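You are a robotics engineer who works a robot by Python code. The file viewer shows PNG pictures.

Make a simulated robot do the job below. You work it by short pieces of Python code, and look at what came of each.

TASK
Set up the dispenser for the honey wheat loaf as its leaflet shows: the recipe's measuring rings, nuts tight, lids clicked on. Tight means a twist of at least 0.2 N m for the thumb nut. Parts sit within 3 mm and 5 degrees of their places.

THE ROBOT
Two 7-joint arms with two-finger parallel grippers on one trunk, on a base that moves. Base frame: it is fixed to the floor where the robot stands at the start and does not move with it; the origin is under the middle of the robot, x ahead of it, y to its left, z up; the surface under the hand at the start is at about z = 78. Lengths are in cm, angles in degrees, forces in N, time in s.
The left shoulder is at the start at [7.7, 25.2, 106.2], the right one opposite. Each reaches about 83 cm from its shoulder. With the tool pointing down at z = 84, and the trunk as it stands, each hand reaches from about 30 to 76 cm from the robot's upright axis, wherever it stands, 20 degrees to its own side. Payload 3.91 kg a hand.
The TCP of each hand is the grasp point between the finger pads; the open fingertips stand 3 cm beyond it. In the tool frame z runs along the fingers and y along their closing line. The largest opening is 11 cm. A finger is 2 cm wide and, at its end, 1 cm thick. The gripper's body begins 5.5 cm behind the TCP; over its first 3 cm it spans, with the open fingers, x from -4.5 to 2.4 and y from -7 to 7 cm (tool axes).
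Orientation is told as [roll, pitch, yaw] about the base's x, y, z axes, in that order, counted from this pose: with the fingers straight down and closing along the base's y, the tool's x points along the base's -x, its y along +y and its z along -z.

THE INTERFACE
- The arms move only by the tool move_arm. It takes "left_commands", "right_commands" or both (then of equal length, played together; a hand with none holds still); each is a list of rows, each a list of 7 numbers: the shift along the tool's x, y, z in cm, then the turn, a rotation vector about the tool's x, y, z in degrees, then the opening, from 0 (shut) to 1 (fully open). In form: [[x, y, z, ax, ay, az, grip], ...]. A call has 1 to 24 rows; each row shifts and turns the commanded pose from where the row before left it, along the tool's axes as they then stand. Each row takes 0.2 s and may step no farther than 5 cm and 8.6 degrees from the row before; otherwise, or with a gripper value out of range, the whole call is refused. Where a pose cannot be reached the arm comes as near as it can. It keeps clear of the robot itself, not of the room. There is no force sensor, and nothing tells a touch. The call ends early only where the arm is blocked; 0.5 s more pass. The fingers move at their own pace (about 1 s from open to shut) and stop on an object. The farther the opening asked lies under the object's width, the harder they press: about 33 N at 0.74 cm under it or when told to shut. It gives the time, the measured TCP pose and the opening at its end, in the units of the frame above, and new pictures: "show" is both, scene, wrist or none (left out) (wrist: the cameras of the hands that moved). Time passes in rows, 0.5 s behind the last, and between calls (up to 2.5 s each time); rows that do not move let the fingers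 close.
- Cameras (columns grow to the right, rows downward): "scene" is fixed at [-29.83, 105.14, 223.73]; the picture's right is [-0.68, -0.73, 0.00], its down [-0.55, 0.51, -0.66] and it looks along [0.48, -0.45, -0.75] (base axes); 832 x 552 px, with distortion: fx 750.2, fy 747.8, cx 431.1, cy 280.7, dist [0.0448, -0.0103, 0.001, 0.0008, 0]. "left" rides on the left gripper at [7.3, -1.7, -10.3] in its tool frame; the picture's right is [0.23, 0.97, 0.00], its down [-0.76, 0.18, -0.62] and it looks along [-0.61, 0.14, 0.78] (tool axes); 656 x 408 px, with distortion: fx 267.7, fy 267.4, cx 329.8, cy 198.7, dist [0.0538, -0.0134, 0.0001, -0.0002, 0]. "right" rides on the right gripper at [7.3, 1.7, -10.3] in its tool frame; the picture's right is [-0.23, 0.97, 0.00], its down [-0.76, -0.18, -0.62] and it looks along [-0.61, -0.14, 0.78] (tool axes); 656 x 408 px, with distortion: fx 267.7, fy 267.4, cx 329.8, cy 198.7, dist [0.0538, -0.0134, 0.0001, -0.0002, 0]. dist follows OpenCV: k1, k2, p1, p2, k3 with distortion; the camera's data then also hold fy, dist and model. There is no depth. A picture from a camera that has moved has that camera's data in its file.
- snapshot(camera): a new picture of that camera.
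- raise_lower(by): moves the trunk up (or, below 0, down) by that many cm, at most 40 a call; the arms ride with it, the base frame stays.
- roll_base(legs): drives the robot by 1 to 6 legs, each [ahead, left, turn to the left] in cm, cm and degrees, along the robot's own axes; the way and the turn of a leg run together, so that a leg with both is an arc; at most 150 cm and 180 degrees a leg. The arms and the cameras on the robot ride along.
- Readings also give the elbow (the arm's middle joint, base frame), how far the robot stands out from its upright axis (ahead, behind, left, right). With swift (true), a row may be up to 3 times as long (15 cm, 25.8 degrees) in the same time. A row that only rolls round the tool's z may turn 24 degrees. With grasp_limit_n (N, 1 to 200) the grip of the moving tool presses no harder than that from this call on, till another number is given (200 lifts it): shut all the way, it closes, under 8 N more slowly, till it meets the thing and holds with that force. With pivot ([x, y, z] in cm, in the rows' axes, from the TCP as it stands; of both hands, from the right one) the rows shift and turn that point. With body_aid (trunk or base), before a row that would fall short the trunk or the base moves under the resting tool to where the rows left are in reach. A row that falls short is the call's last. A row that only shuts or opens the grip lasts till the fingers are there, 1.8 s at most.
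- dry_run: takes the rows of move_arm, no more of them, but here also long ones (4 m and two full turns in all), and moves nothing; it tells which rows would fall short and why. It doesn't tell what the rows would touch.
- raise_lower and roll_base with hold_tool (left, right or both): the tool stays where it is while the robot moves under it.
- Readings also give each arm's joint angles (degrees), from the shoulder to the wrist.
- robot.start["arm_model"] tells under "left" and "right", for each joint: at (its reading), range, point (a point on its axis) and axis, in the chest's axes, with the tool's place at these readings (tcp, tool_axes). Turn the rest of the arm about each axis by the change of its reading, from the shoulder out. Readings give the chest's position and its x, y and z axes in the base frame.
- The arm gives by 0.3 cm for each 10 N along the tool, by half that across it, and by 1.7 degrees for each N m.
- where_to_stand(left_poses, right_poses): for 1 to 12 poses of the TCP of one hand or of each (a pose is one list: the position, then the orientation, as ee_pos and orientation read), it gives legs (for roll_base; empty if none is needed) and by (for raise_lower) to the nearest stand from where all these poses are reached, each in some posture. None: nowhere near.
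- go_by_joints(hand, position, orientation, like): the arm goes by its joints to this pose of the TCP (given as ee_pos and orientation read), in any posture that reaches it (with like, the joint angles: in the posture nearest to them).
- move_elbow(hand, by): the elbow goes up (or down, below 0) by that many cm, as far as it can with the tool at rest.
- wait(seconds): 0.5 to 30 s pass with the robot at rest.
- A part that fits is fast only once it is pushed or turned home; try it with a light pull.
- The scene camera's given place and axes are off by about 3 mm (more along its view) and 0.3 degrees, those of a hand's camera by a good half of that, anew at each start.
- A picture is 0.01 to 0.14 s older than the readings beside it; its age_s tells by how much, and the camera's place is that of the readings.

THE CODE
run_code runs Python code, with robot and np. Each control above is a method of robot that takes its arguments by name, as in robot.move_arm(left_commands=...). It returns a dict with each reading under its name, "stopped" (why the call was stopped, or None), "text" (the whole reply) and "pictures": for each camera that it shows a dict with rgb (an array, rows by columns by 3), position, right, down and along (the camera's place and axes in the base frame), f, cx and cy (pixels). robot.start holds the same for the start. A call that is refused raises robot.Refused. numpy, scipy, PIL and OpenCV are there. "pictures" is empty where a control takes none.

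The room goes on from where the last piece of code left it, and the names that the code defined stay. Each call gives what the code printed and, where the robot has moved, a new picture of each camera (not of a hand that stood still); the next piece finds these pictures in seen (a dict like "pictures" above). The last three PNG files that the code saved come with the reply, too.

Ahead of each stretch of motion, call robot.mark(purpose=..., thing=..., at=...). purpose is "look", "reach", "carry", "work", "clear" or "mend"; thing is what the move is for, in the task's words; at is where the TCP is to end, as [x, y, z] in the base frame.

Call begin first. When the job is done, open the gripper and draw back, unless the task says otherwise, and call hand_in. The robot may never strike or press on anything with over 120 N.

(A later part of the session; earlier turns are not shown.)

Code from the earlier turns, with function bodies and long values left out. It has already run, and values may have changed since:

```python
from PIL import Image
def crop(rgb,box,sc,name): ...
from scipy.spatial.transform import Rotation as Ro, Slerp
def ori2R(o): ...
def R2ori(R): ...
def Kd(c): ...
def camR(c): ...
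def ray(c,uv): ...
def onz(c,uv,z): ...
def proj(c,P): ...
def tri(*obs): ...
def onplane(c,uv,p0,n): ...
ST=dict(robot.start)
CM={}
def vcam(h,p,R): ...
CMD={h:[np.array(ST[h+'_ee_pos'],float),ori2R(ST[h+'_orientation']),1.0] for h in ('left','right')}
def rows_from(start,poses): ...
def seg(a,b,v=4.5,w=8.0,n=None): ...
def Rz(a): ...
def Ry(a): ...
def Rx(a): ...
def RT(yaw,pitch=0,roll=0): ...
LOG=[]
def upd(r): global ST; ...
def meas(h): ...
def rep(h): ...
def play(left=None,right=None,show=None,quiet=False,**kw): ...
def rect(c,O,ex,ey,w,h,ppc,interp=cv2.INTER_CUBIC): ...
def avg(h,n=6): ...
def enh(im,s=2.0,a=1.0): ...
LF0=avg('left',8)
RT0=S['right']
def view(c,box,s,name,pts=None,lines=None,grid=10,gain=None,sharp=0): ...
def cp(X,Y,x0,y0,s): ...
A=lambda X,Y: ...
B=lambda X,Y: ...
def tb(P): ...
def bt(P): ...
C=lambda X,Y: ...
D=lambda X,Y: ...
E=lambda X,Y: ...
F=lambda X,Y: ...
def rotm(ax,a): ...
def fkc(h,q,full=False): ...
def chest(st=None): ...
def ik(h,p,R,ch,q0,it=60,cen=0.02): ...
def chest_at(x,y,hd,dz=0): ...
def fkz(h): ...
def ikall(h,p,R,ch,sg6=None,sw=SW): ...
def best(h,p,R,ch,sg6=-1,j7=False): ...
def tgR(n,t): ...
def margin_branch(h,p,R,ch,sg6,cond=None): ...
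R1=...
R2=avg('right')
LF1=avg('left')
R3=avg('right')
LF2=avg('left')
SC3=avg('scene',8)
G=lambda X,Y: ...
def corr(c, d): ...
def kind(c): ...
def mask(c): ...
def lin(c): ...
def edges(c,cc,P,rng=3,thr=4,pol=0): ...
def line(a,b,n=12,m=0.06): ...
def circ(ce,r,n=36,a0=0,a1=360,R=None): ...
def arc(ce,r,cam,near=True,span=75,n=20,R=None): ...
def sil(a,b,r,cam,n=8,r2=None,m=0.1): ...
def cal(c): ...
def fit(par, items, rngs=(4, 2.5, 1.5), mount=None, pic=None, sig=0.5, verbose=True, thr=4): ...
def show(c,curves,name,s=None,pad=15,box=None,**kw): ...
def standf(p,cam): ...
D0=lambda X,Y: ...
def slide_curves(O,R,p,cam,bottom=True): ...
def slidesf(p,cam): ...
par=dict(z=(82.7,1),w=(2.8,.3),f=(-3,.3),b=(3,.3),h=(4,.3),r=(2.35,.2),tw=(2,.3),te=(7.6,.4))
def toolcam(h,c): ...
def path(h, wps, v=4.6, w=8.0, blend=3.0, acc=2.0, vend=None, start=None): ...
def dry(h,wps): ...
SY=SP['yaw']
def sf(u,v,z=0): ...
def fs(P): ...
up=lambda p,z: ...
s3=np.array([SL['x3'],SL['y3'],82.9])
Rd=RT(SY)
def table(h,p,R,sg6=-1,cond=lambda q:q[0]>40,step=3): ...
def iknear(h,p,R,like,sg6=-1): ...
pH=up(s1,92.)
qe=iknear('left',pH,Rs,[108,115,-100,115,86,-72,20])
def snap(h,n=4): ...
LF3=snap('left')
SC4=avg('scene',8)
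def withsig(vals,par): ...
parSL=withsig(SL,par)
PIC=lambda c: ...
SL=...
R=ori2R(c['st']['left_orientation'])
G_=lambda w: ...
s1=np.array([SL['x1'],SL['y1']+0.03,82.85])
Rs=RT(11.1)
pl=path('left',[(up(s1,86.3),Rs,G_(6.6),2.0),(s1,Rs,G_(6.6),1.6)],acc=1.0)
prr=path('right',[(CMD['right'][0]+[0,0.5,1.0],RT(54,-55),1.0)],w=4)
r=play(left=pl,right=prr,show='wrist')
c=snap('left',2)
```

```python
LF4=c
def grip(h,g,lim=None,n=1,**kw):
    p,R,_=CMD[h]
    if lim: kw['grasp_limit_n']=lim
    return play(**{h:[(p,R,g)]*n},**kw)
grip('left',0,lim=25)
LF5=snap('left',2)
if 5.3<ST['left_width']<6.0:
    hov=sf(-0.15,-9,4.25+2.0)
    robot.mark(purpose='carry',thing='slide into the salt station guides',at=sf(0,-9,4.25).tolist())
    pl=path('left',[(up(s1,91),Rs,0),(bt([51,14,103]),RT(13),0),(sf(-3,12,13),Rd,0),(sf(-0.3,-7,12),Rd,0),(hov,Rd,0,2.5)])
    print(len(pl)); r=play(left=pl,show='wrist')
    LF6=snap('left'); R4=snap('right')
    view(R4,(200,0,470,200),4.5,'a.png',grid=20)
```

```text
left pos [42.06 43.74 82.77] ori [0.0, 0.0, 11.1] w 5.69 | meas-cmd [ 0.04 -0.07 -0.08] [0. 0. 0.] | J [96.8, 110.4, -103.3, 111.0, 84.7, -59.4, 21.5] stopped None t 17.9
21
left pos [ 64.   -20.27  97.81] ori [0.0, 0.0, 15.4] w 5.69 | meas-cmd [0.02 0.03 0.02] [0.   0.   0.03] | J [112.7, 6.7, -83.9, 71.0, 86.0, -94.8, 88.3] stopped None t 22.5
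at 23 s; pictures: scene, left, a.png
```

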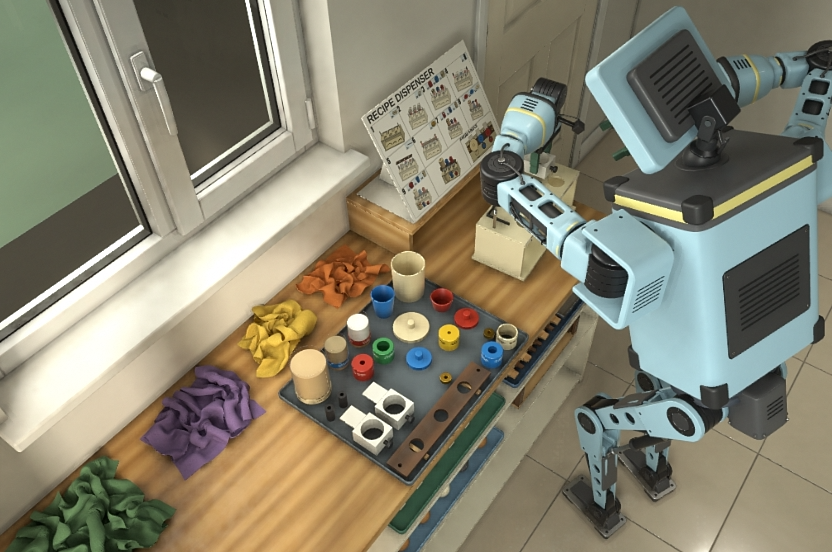

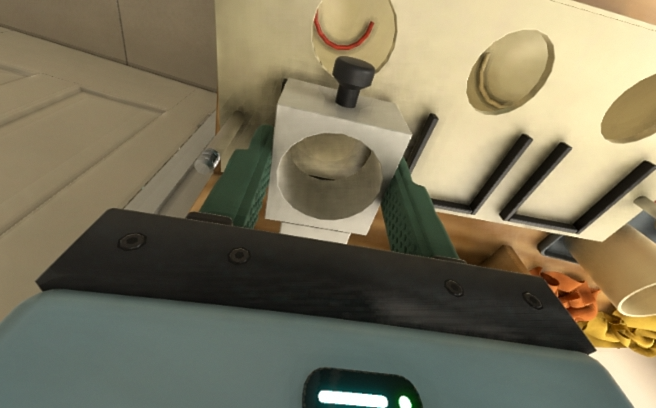

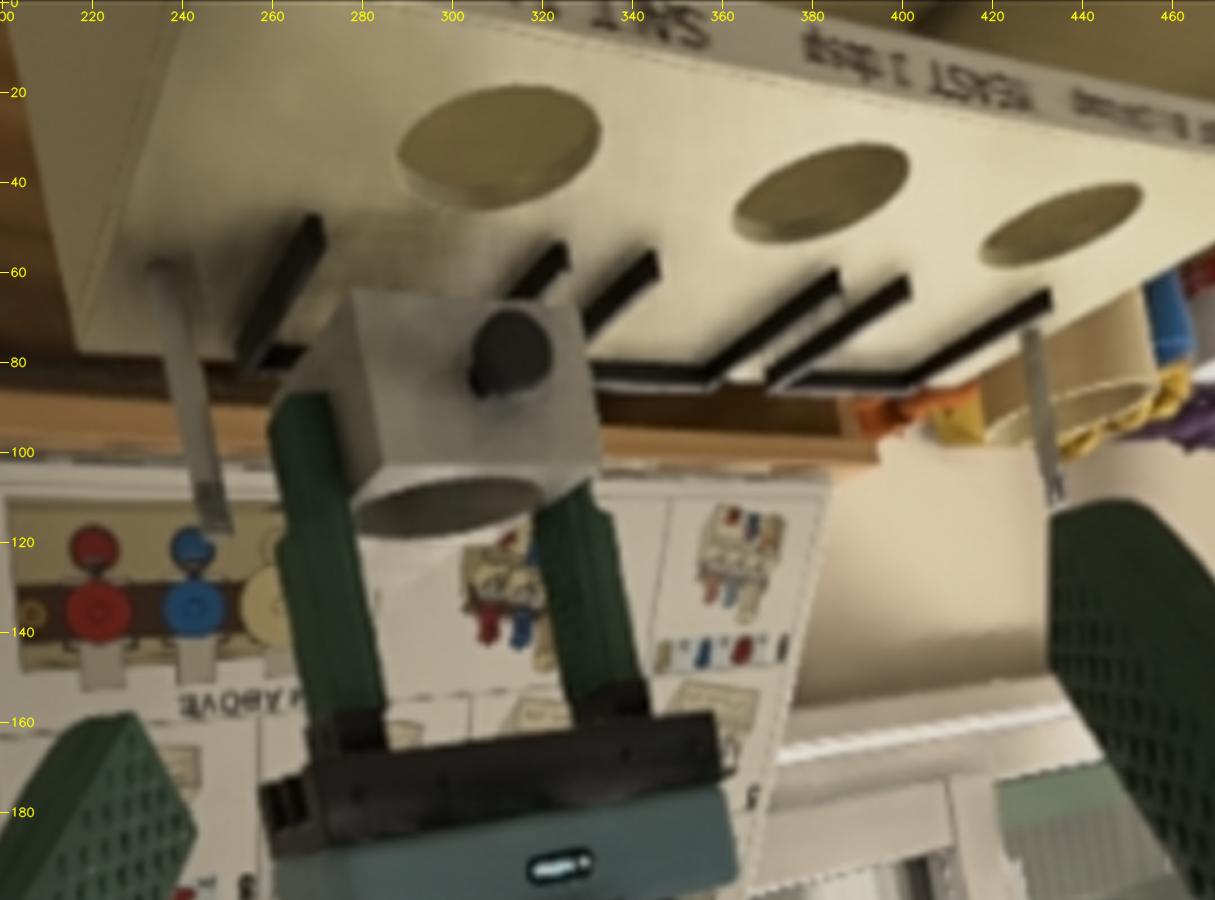

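```python
_edges0=edges
def occluded(c,cam,P):
    if not c.get('occ'): return np.zeros(len(P),bool)
    v=cam-P; D=np.linalg.norm(v,axis=1); v/=D[:,None]; t=np.arange(0.25,22,0.2)
    X=P[:,None,:]+t[None,:,None]*v[:,None,:]; out=np.zeros(len(P),bool)
    for o in c['occ']:
        Y=(X-o[1])@o[2]
        if o[0]=='box': ins=((Y>o[3])&(Y<o[4])).all(2)
        else: ins=(np.hypot(Y[...,0],Y[...,1])<o[3])&(Y[...,2]>o[4])&(Y[...,2]<o[5])
        out|=(ins&(t[None,:]<D[:,None])).any(1)
    return out
def edges(c,cc,P,rng=3,thr=4,pol=0):
    e,n,ok=_edges0(c,cc,P,rng,thr,pol); return e,n,ok&~occluded(c,cc['position'],P)
I3=np.eye(3)
def occ_slide(O,R,m=.2): return [('box',O,R,np.array([-3.2-m,-2.9-m,-3.7-m]),np.array([3.2+m,2.9+m,m])),('box',O,R,np.array([3,-2-m,-.4-m]),np.array([7.5+m,2+m,m])),('box',O,R,np.array([-5.6,-1.1,-2.9]),np.array([-3,1.1,-.7]))]
def occ_hand(p,R,w): return [('box',p,R,np.array([-1.3,s*(w/2+.7)-.95,-6]),np.array([1.3,s*(w/2+.7)+.95,3.2])) for s in (1,-1)]+[('box',p,R,np.array([-4.5,-7,-20]),np.array([2.6,7,-5.3]))]
def standf(p,cam):
    O=np.array([p['ox'],p['oy'],p['oz']]); R=Rz(p['yaw']); cl=(np.array(cam)-O)@R; L=[]
    for s in (1,-1):
        L+=sil((0,s*p['sv'],0),(0,s*p['sv'],4.3),p['sr'],cl)
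    for k in (1,0,-1):
        ce=np.array((p['hu'],k*p['pitch'],0.)); L.append(arc(ce,p['hr'],cl,True,80,16))
        for s in (1,-1):
            vi=k*p['pitch']+s*p['gi']; vo=vi+s*p['gt']; lo,hi=min(vi,vo),max(vi,vo)
            L.append(line((p['gf'],lo,0 if cl[1]<lo else p['gh']),(p['gb']-1.2,lo,0 if cl[1]<lo else p['gh']),6))
            L.append(line((p['gf'],hi,0 if cl[1]>hi else p['gh']),(p['gb']-1.2,hi,0 if cl[1]>hi else p['gh']),6))
        L.append(line((p['gb'],k*p['pitch']-2.0,0),(p['gb'],k*p['pitch']+2.0,0),8))
    for s in (1,-1):
        if s*cl[1]<14: L.append(line((p['df'],s*p['dw'],0),(p['db'],s*p['dw'],0),14))
    if cl[2]>15 and cl[0]>-30: L.append(line((p['db'],p['dw'],0),(p['db'],-p['dw'],0),24))
    if cl[0]<-12: L.append(line((p['df'],p['dw'],-p['dt']),(p['df'],-p['dw'],-p['dt']),24,0.05))
    if cl[0]>-9: L.append(line((p['df'],p['dw'],0),(p['df'],-p['dw'],0),24,0.05))
    return [k@R.T+O for k in L]
pc,Rc,_=CMD['left']; So=pc-[0,0,.5]
for c in (LF6,R4): c['occ']=occ_slide(So,Rz(SY))+occ_hand(pc,Rc,5.8)
parSP=dict(ox=(61.74,2),oy=(-11.6,2),oz=(91.5,2),yaw=(15.3,3),sv=(14.75,.3),sr=(.4,.05),hu=(-5.6,.3),pitch=(9,.01),hr=(2.2,.2),gi=(3.0,.2),gt=(.4,.1),gh=(.6,.1),gf=(-2.5,.01),gb=(3.3,.3),df=(-9.0,.3),db=(4.5,.3),dw=(16,.2),dt=(1.6,.3))
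PIC=lambda c:(.02,.02) if kind(c)=='scene' else (.05,.07)
def heldf(p,cam): return slide_curves(np.array([p['x'],p['y'],p['z']]),Rz(p['a'])@Ry(p['pit'])@Rx(p['rol']),SL,cam)
SP=fit(parSP,[(c,standf) for c in (R1,R2,R3,R4,RT0,SC4,LF6)],rngs=(4,2.5,2,1.5),mount={'right':(.17,.17),'scene':(.3,.3),'left':(.17,.17)},pic=PIC)
for c in (R1,R2,R3,R4,RT0,SC4,LF6): print(c['d'])
SO=np.array([SP['ox'],SP['oy'],SP['oz']]); SY=SP['yaw']
def noocc(c): o=dict(c); o.pop('occ',None); return o
H=fit(dict(x=(So[0],.5),y=(So[1],.5),z=(So[2],.5),a=(15.3,2),pit=(0,2),rol=(0,2)),[(noocc(LF6),heldf)],rngs=(4,2.5,1.5))
print('held slide in stand frame',fs([H['x'],H['y'],H['z']]),H['a']-SY,'tcp',fs(pc))
show(LF6,standf(SP,cal(LF6)['position'])+heldf(H,cal(LF6)['position']),'a.png',box=(170,0,656,260)); show(R4,standf(SP,cal(R4)['position'])+heldf(H,cal(R4)['position']),'b.png',box=(200,0,470,140));
```

```text
ox=61.75(0.07) oy=-11.68(0.09) oz=91.63(0.10) yaw=15.43(0.10) sv=14.78(0.02) sr=0.38(0.01) hu=-5.70(0.02) pitch=8.99(0.01) hr=2.21(0.01) gi=2.96(0.01) gt=0.36(0.02) gh=0.62(0.02) gf=-2.50(0.01) gb=3.25(0.03) df=-9.03(0.03) db=4.46(0.03) dw=15.94(0.02) dt=1.65(0.02)
  edges [(233, 0.18), (249, 0.2), (231, 0.17), (178, 0.17), (151, 0.12), (210, 0.19), (132, 0.21)]
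  mount right [-0.01  0.17 -0.13  0.12  0.01 -0.07] [0.09 0.11 0.07 0.08 0.09 0.06]
  mount scene [-0.03  0.01 -0.06 -0.12 -0.03  0.02] [0.28 0.27 0.28 0.09 0.09 0.19]
  mount left [-0.05 -0.1   0.1   0.04  0.03  0.01] [0.1  0.09 0.1  0.13 0.11 0.11]
[ 0.06  0.09 -0.03 -0.09  0.04 -0.  ]
[-0.04  0.01  0.12  0.   -0.03 -0.02]
[ 0.   -0.02 -0.09  0.03  0.04  0.04]
[-0.04 -0.04 -0.01  0.05 -0.07 -0.  ]
[ 0.02 -0.03  0.01  0.03  0.03 -0.03]
[-0.  0. -0. -0. -0.  0.]
[-0.   -0.01  0.01  0.01  0.    0.  ]
x=63.91(0.02) y=-20.44(0.02) z=97.24(0.03) a=15.29(0.31) pit=0.85(0.24) rol=-0.06(0.56)
  edges [(77, 0.38)]
held slide in stand frame [-0.24 -9.02  5.61] -0.13713931419994552 tcp [-0.14 -8.91  6.16]
at 23 s; pictures: a.png, b.png
```

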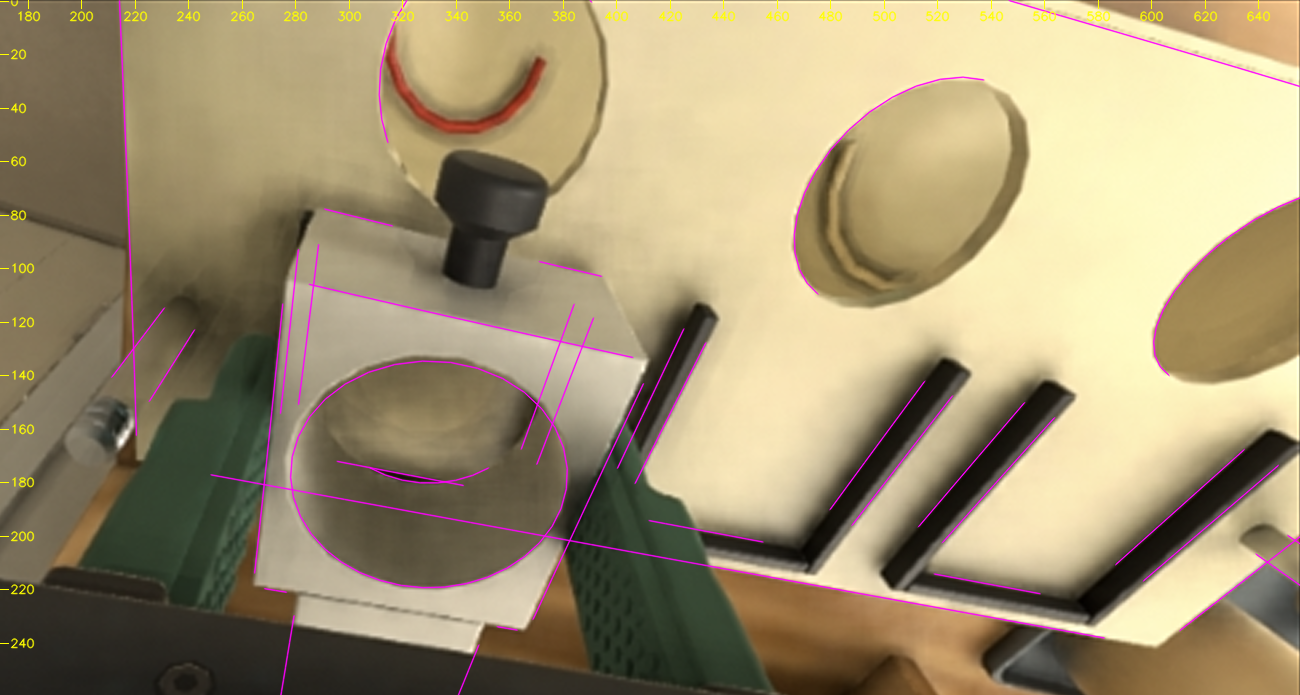

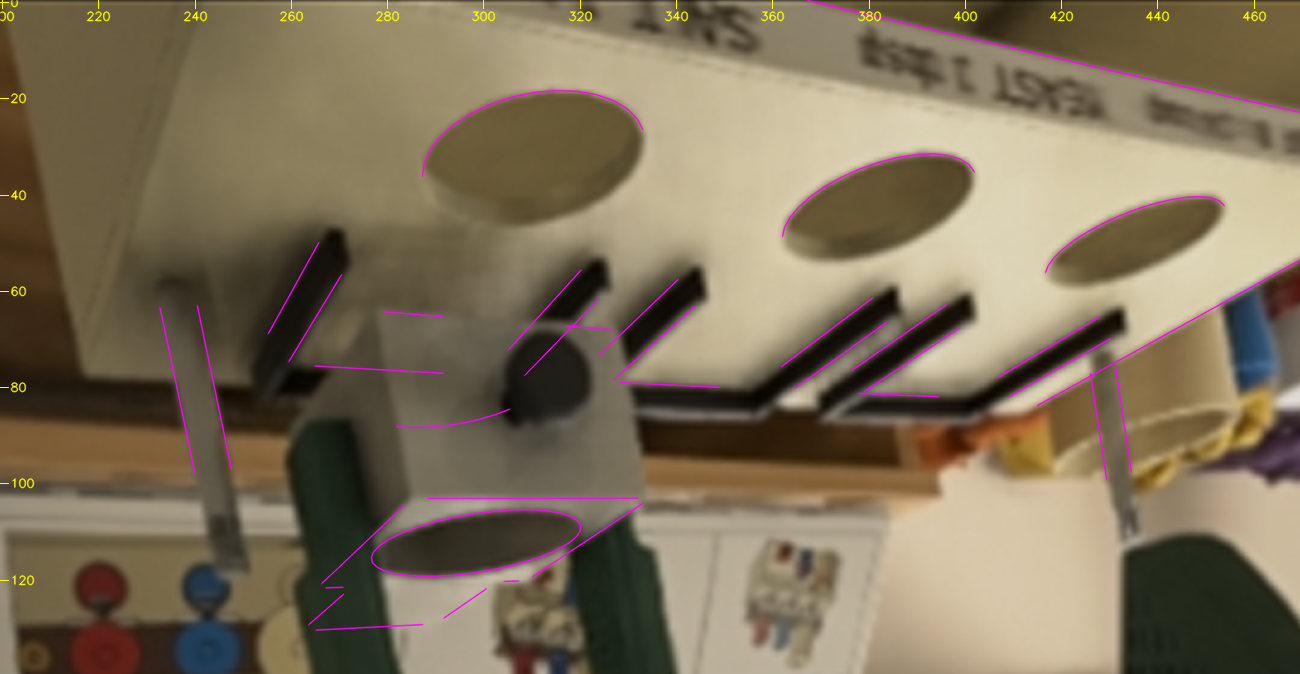

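```python
Rd=RT(SY)
pl=path('left',[(sf(-0.05,-8.9,4.6),Rd,0,1.0),(sf(0.08,-8.9,4.22),Rd,0,0.6)],blend=0.3,acc=0.5)
r=play(left=pl,show='wrist')
def check_slide(v):
    cl=snap('left',2); cr=snap('right',3); pc,Rc,_=CMD['left']; So=sf(0,v,3.7)
    H=fit(dict(x=(So[0],.5),y=(So[1],.5),z=(So[2],.5),a=(SY,2),pit=(0,2),rol=(0,2)),[(cl,heldf)],rngs=(4,2.5,1.5))
    print('slide in stand frame',fs([H['x'],H['y'],H['z']]),H['a']-SY)
    cr['d']=R4['d']
    a=show(cl,standf(SP,cal(cl)['position'])+heldf(H,cal(cl)['position']),None,s=2.6,box=(170,0,656,260)); b=view(cal(cr),(200,10,443,130),5.2,None,grid=0,gain=.8)[::-1,::-1]
    Image.fromarray(np.vstack([a[:,:1260],b[:,:1260]])).save('a.png'); return H,cl,cr
H,cl,cr=check_slide(-9)
```

```text
left pos [ 64.14 -20.24  95.99] ori [0.0, 0.0, 15.4] w 5.69 | meas-cmd [-0.05 -0.    0.14] [ 0.    0.   -0.03] | J [111.0, 6.8, -84.6, 70.7, 84.5, -93.4, 87.9] stopped None t 23.4
x=64.27(0.02) y=-20.37(0.02) z=95.29(0.04) a=15.46(0.35) pit=0.69(0.25) rol=0.13(0.54)
  edges [(74, 0.51)]
slide in stand frame [ 0.12 -9.05  3.66] 0.024229679643545055
at 23 s; pictures: scene, left, a.png
```

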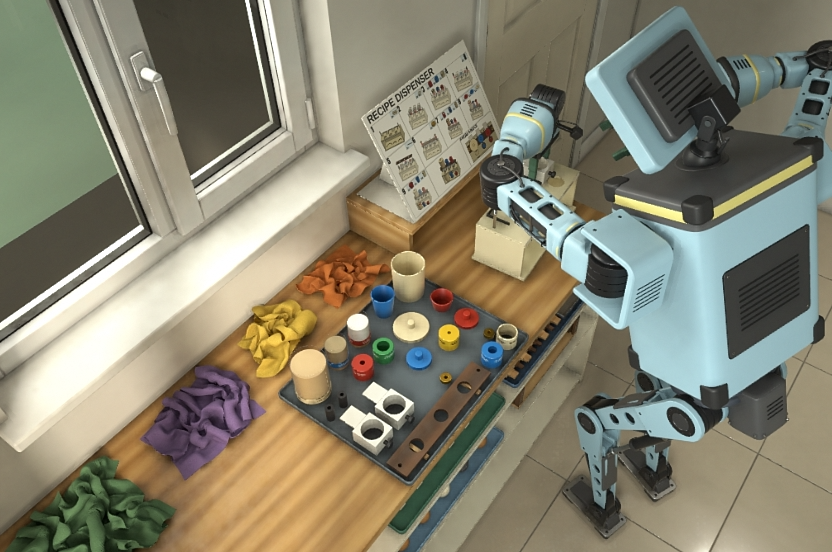

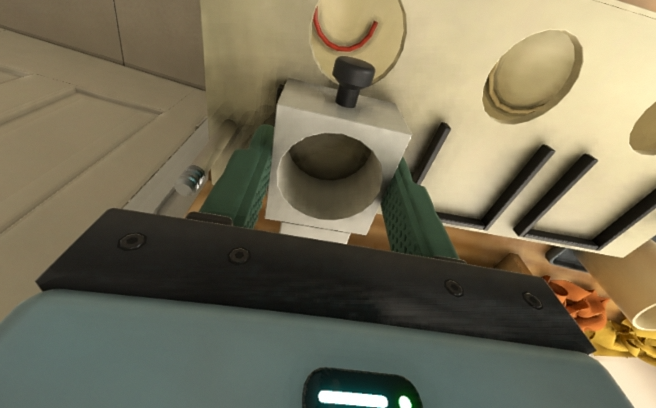

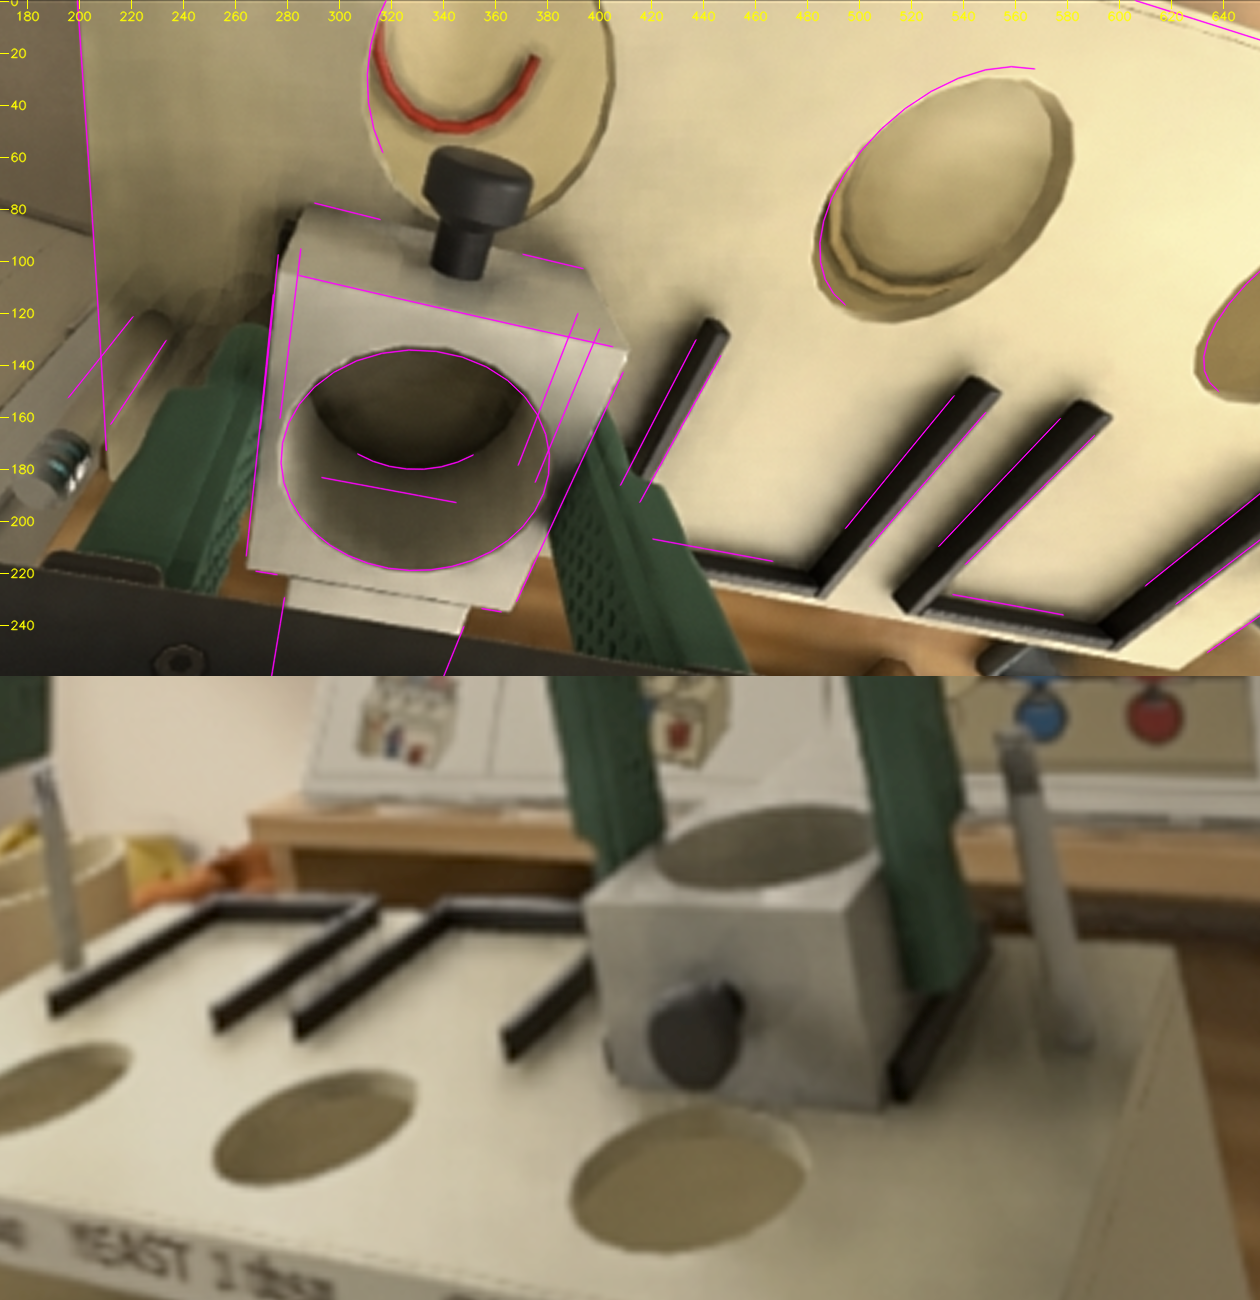

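```python
def reg(c,f=None,pic=(.12,.15),rngs=(4,2.5,1.5),verbose=False):
    f=f or (lambda p,cam:standf(SP,cam)); fit({},[(c,f)],rngs=rngs,pic=pic,verbose=verbose); return c['d']
for c in (cl,cr): c['occ']=occ_slide(sf(0,-9,3.7),Rz(SY))+occ_hand(CMD['left'][0],CMD['left'][1],5.8)
print(cr['position']-R4['position'],cr['d'].copy(),reg(cr)); print(reg(cl))
H=fit(dict(x=(H['x'],.5),y=(H['y'],.5),z=(H['z'],.5),a=(SY,2),pit=(0,.3),rol=(0,.3)),[(noocc(cl),heldf)],rngs=(4,2.5,1.5)); print(fs([H['x'],H['y'],H['z']]))
def tcp_of(c):
    cc=cal(c); t,M=CM[kind(c)]; R=camR(cc).T@M; return cc['position']-R@t,R
for c in (LF3,LF4,LF5,LF6,cl):
    R=ori2R(c['st']['left_orientation']); print(R.T@(c['position']-np.array(c['st']['left_ee_pos'])), c['cmd'][1].T@(c['position']-c['cmd'][0]),c['cmd'][1].T@(cal(c)['position']-c['cmd'][0]),Ro.from_matrix(camR(c).T@CM['left'][1]@c['cmd'][1].T).as_rotvec(degrees=True))
```

```text
[-0.01  0.01 -0.02] [-0.04 -0.04 -0.01  0.05 -0.07 -0.  ] [-0.03 -0.04  0.02  0.03 -0.09  0.02]
[ 0.04 -0.08 -0.12  0.08 -0.02  0.1 ]
x=64.12(0.02) y=-20.41(0.02) z=95.31(0.04) a=15.44(0.34) pit=0.23(0.21) rol=-0.01(0.26)
  edges [(74, 0.57)]
[-0.04 -9.05  3.68]
[  7.32  -1.66 -10.3 ] [  7.27  -1.77 -10.24] [  7.29  -1.85 -10.12] [0.5  0.06 0.1 ]
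[  7.3   -1.72 -10.22] [  7.36  -1.79 -10.2 ] [  7.36  -1.84 -10.06] [ 0.14 -0.05  0.09]
[  7.3   -1.57 -10.38] [  7.27  -1.66 -10.3 ] [  7.27  -1.71 -10.16] [0.16 0.   0.15]
[  7.4   -1.77 -10.3 ] [  7.37  -1.75 -10.32] [  7.37  -1.8  -10.17] [0.07 0.13 0.02]
[  7.19  -1.8  -10.19] [  7.24  -1.78 -10.33] [  7.38  -1.83 -10.24] [0.13 0.12 0.13]
at 23 s; pictures: none, as the robot has not moved
```

```python
PLACED=[]+occ_slide(sf(0,-9,3.7),Rz(SY))
def snap(h,n=3):
    c=avg(h,n); c['cam']=h; c['st']=dict(ST); c['cmd']=[np.array(x) for x in CMD[h]] if h in CMD else None
    if h=='right': 
        for k in ('position','right','down','along','d'): c[k]=np.array(R4[k])
    return c
def next_slide(vprev,i,v):
    pc,Rc,_=CMD['left']; s=np.array([SL['x%d'%i],SL['y%d'%i],82.85]); Rs=RT(SL['a%d'%i])
    robot.mark(purpose='clear',thing='slide',at=sf(0,vprev,11).tolist())
    grip('left',G_(6.7),quiet=True)
    robot.mark(purpose='reach',thing='slide',at=s.tolist())
    play(left=path('left',[(up(pc,103),Rc,G_(6.7)),(sf(-3,14,11.5),Rd,G_(6.6)),(up(s+bt([0,-6,0]),94),Rs),(up(s,89),Rs),(up(s,85.5),Rs,None,2.5),(s,Rs,None,1.5)],blend=2.5))
    grip('left',0,lim=25)
    if not 5.4<ST['left_width']<5.95: return
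    robot.mark(purpose='carry',thing='slide into its guides',at=sf(0,v,4.22).tolist())
    play(left=path('left',[(up(s,91),Rs,0),(bt([51,16,103]),RT(13),0),(sf(-2,max(v+5,12),13),Rd,0),(sf(-0.2,v+1,12),Rd,0),(sf(-0.1,v+.1,6.0),Rd,0,2.5)]),show='wrist')
    return measure_slide(v,5.5)
def measure_slide(v,z):
    cl=snap('left'); cr=snap('right'); pc,Rc,_=CMD['left']; So=pc-[0,0,.5]
    for c in (cl,cr): c['occ']=PLACED+occ_slide(So,Rz(SY))+occ_hand(pc,Rc,5.8)
    print('reg',reg(cl),reg(cr))
    H=fit(dict(x=(So[0],.5),y=(So[1],.5),z=(So[2],.5),a=(SY,2),pit=(0,.5),rol=(0,.5)),[(noocc(cl),heldf)],rngs=(4,2.5,1.5))
    q=fs([H['x'],H['y'],H['z']]); print('slide in stand frame',q,H['a']-SY,'tcp',fs(pc))
    a=show(cl,standf(SP,cal(cl)['position'])+heldf(H,cal(cl)['position']),None,s=2.0,box=(20,0,656,260)); b=show(cr,heldf(H,cal(cr)['position']),None,s=5.2,box=(220,10,463,130),grid=0,gain=.8)[::-1,::-1]
    Image.fromarray(np.vstack([a[:,:1260],b[:,:1260]])).save('a.png'); return q,H,cl,cr
out=next_slide(-9,2,0)
```

```text
left pos [40.4  51.1  83.51] ori [-2.1, 0.1, 11.1] w 6.6 | meas-cmd [-0.14 -0.14  0.66] [-2.08 -0.31 -0.01] | J [101.7, 113.1, -105.7, 97.6, 94.3, -61.5, 2.3] stopped None t 29.1
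left pos [40.52 51.25 82.84] ori [-0.2, -0.1, 11.0] w 3.72 | meas-cmd [-0.02  0.01 -0.01] [-0.18 -0.14 -0.11] | J [101.0, 112.6, -106.1, 98.4, 91.7, -60.2, 4.5] stopped None t 30.6
at 31 s; pictures: scene, left
```

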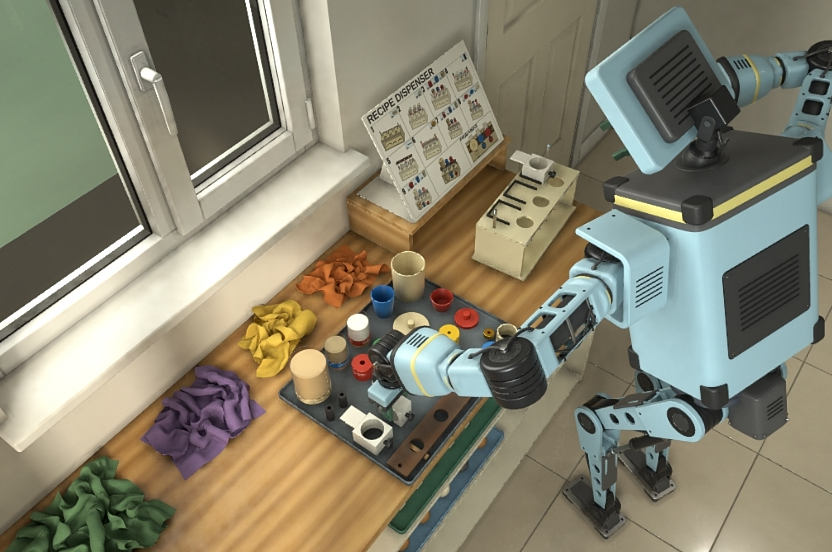

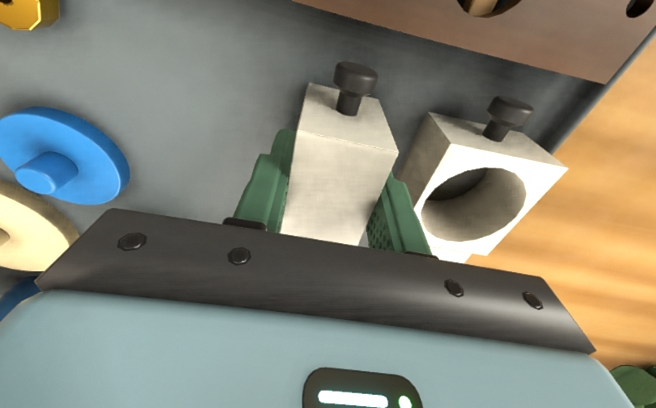

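```python
SCm=snap('scene',8); LFm=snap('left'); Rm=snap('right')
view(SCm,(335,335,445,465),8,'a.png',gain=.9,sharp=.5); view(Rm,(510,0,630,100),9,'b.png',gain=.7,sharp=.5); view(LFm,(200,30,480,290),3.6,'c.png',grid=20)
pl=path('left',[(sf(-3,14,11.5),Rd,G_(6.6)),(up(s_:=np.array([SL['x2'],SL['y2'],82.85]),94)+bt([0,-6,0]),Rs),(up(s_,89),Rs),(up(s_,85.5),Rs,None,2.5),(s_,Rs,None,1.5)],blend=2.5,start=[sf(0,-9,11),Rd,1])
for p in pl[-9:]: print(tb(p[0]-s_))
print(LOG[-2]['text']); print(LOG[-3]['left_joint angles'],LOG[-3]['clock'],LOG[-3]['left_ee_pos'])
```

```text
[  1.15 -17.13  13.36]
[  0.69 -12.74  12.48]
[ 0.25 -8.44 11.63]
[ 0.   -4.55  9.91]
[ 0.   -1.3   7.14]
[ 0.   -0.16  4.98]
[ 0.   -0.    2.74]
[ 0.   -0.    1.32]
[ 0. -0.  0.]
clock: 29.1
left_ee_pos: [40.4, 51.1, 83.51]
left_orientation: [-2.1, 0.1, 11.1]
left_width: 6.6
left_joint angles: [101.7, 113.1, -105.7, 97.6, 94.3, -61.5, 2.3]
left_elbow: [13.8, 44.97, 117.11]
right_ee_pos: [49.78, -32.46, 105.88]
right_orientation: [0.2, -55.1, 53.6]
right_width: 11.01
right_joint angles: [145.4, 64.3, -121.5, 134.3, -89.4, 23.8, -172.8]
right_elbow: [21.24, -68.28, 122.42]
left joints allow a turn about the tool's z of: [170.0, -160.0]
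trunk travel left (down, up): [-41.7, 9.7]
robot x, y, heading: [9.26, -11.47, -9.2]
stands out: [50.6, 28.5, 73.2, 61.5]
chest position: [13.25, -12.47, 116.12]
chest axes: [[0.8938, -0.1419, -0.4253], [0.1576, 0.9875, 0.0018], [0.4198, -0.0687, 0.905]]
[110.9, 6.8, -84.6, 70.7, 84.4, -93.3, 88.0] 24.0 [64.13, -20.34, 95.69]
at 31 s; pictures: a.png, b.png, c.png
```

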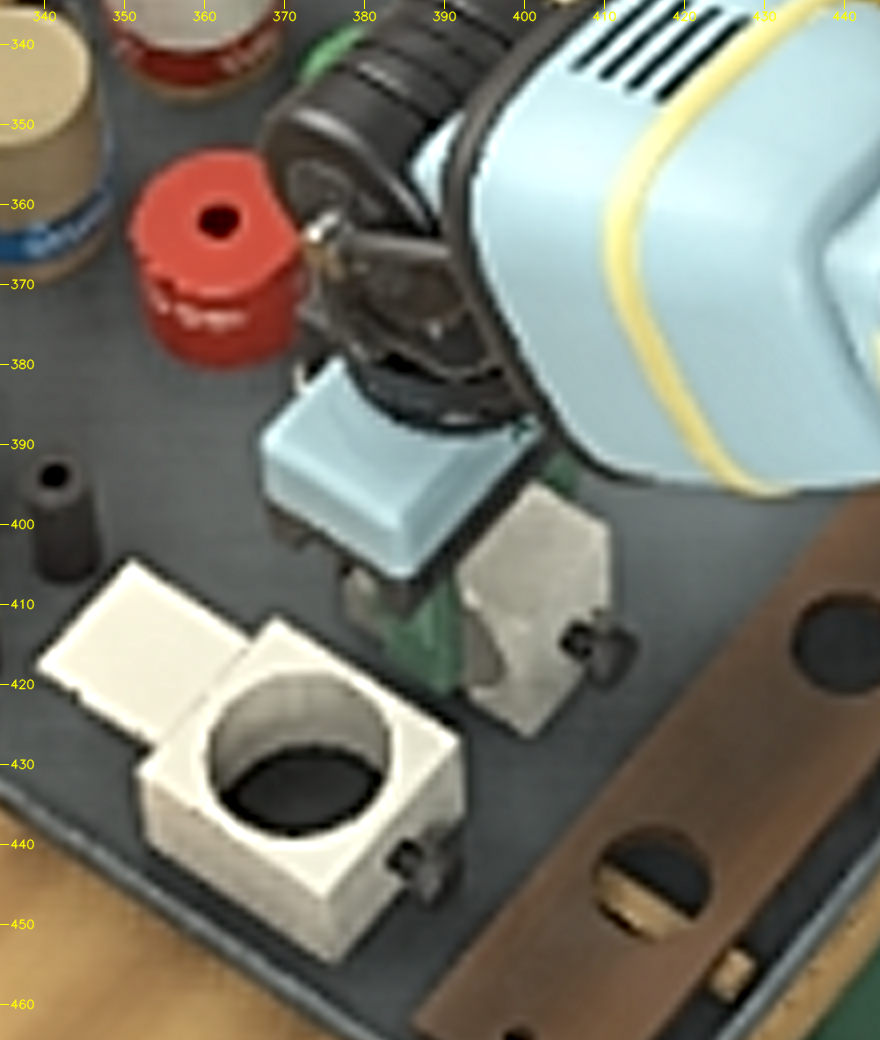

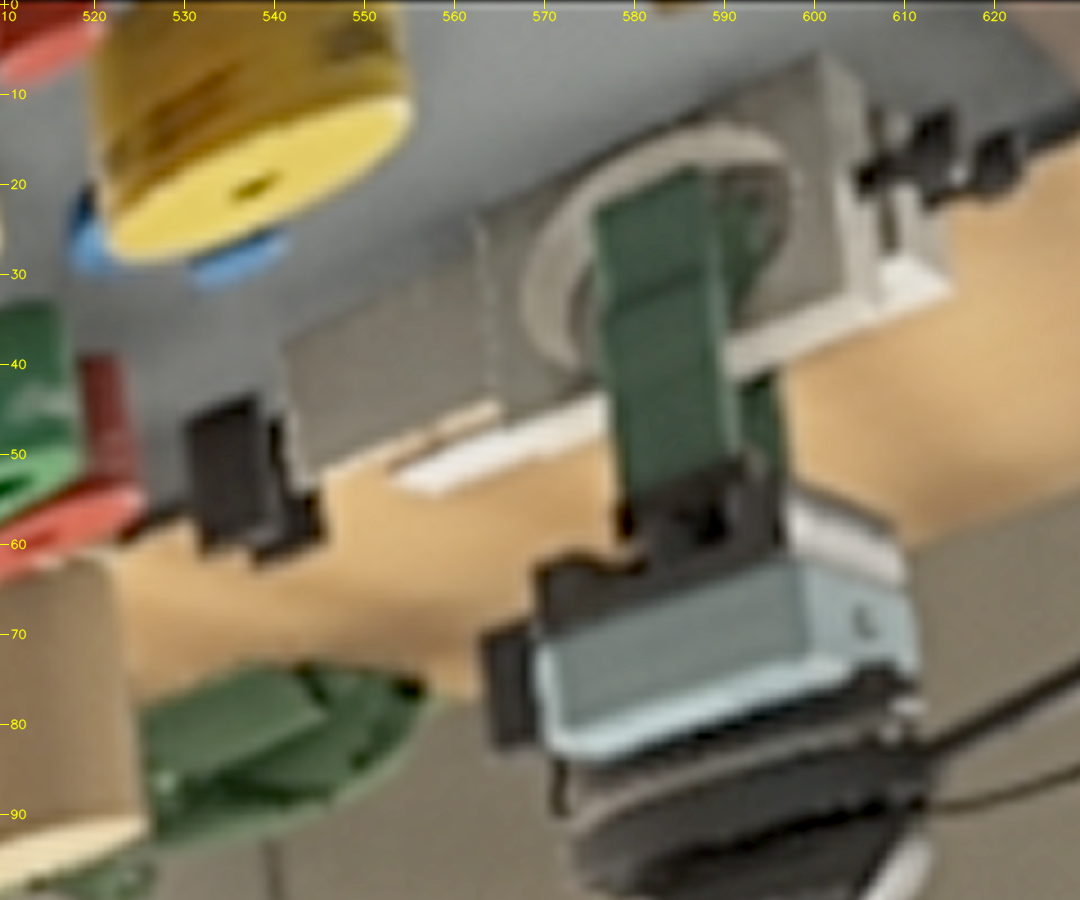

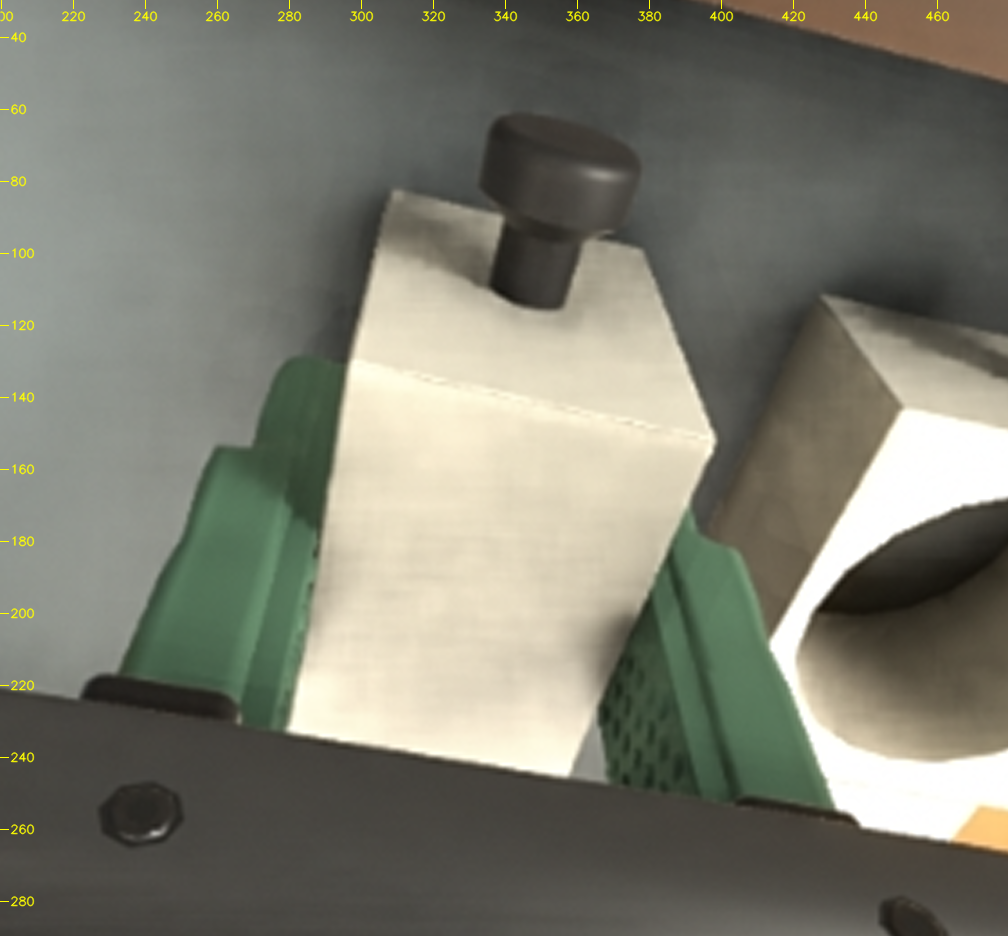

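```python
def sidef(p,cam):
    O=np.array([p['x'],p['y'],p['z']]); R=Rz(p['a'])@Ry(p['pit'])@Rx(p['rol']); a,b,h=3.2,1.85,2.9
    L=[line((-a,b,h),(a,b,h)),line((-a,-b,h),(a,-b,h)),line((-a,b,h),(-a,-b,h)),line((-a,b,h),(-a,b,-h)),line((-a,-b,h),(-a,-b,-h)),line((-a,b,-h),(-a,.8,-h),5),line((-a,-b,-h),(-a,-.8,-h),5)]
    return [k@R.T+O for k in L]
pc,Rc,_=CMD['left']
Hs=fit(dict(x=(pc[0],.5),y=(pc[1],.3),z=(81.55,.3),a=(11.1,1),pit=(0,2),rol=(0,1)),[(LFm,sidef)],rngs=(6,3,1.5))
show(LFm,sidef(Hs,0)+slide_curves(np.array([SL['x3'],SL['y3'],SL['z']]),Rz(SL['a3']),SL,cal(LFm)['position']),'a.png')
print(Rc.T@(np.array([Hs['x'],Hs['y'],Hs['z']])-pc))
Rt=RT(11.1,0,-48); edge=np.array([0,1.86,4.22])
Ew=bt([49.4,32.0,78.63+0.3]); pT=Ew-Rt@edge; print(tb(pT))
pO=pT-Rt@np.array([0,0.9,0]); pE=pO+bt([0,5.3,0.3])
print(dry('left',[(up(pc,84.5),Rc),(pT+[0,0,1.5],Rt),(pT,Rt),(pO,Rt),(pE,Rt),(pE+[0,0,6],Rt),(bt([49.4,35,90]),Rs)]))
```

```text
x=40.48(0.02) y=51.19(0.03) z=81.41(0.06) a=11.19(0.39) pit=-0.57(0.21) rol=0.30(0.33)
  edges [(47, 0.18)]
[ 0.07 -0.04  1.44]
[49.4  33.89 83.14]
every row is in reach
at 31 s; pictures: scene, a.png
```

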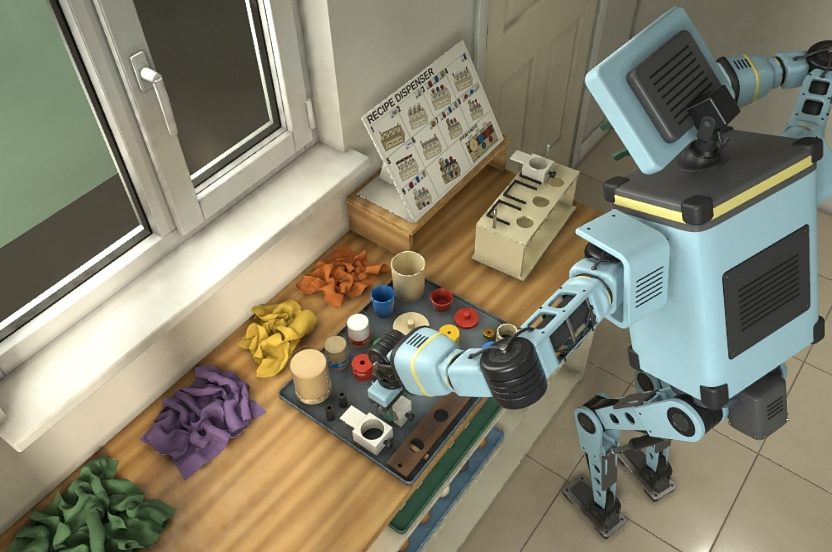

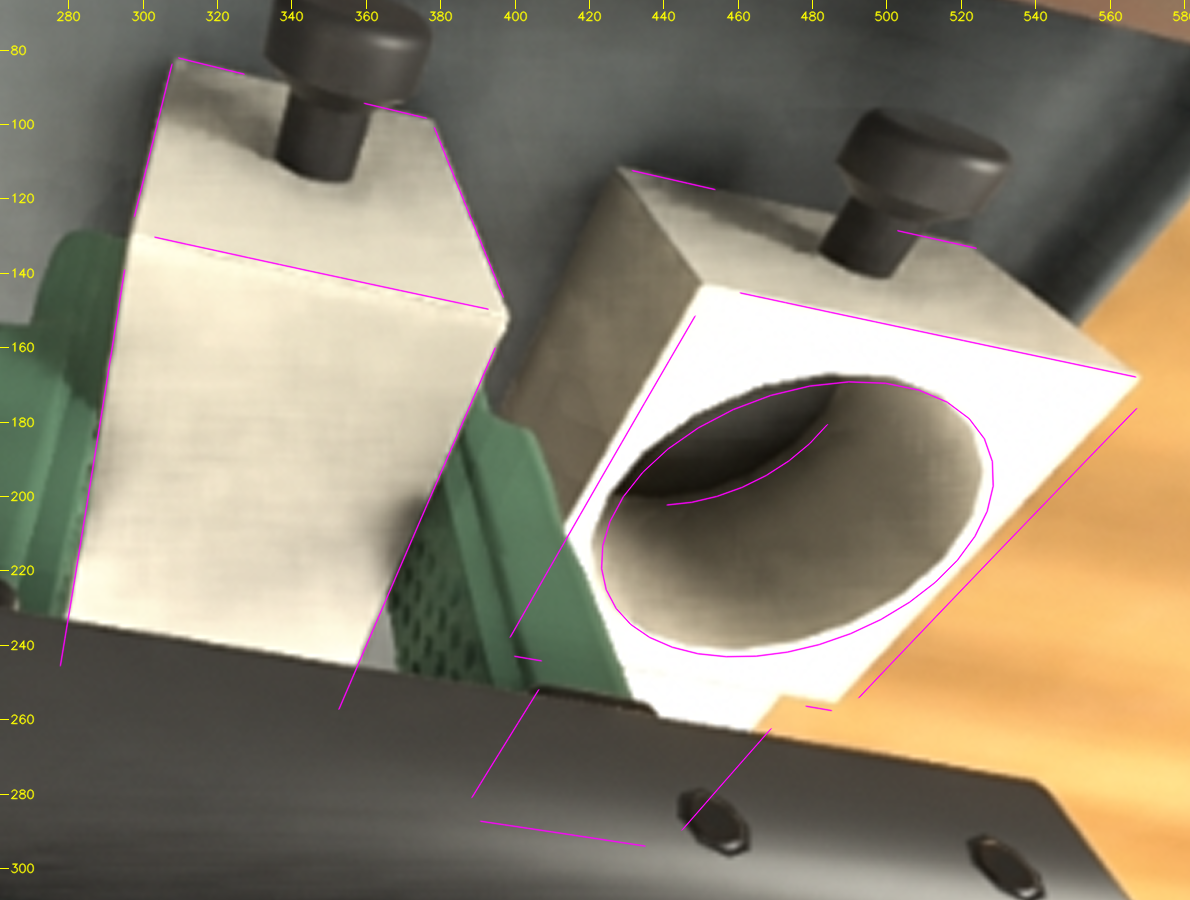

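```python
edge=np.array([0,1.86,4.3]); Ew=bt([49.4,32.0,78.6+0.3]); pT=Ew-Rt@edge
robot.mark(purpose='mend',thing='tipped slide, rolling it upright',at=pT.tolist())
pl=path('left',[(up(pc,84.6),Rc,0,2),(pT+[0,0,1.6],Rt,0),(pT,Rt,0,1.0)],blend=1.0,w=7,acc=1.2)
r=play(left=pl,show='wrist')
SCm=snap('scene',4); Rm=snap('right')
view(SCm,(335,315,465,465),6,'a.png',gain=.9,sharp=.5); view(Rm,(500,0,656,100),8,'b.png',gain=.7,sharp=.5);
```

```text
left pos [42.08 42.8  83.17] ori [-48.1, 0.2, 10.9] w 3.71 | meas-cmd [0.07 0.05 0.01] [-0.14  0.18 -0.2 ] | J [120.7, 108.8, -128.9, 81.4, 143.8, -73.5, -30.4] stopped None t 33.4
at 33 s; pictures: scene, left, a.png, b.png
```

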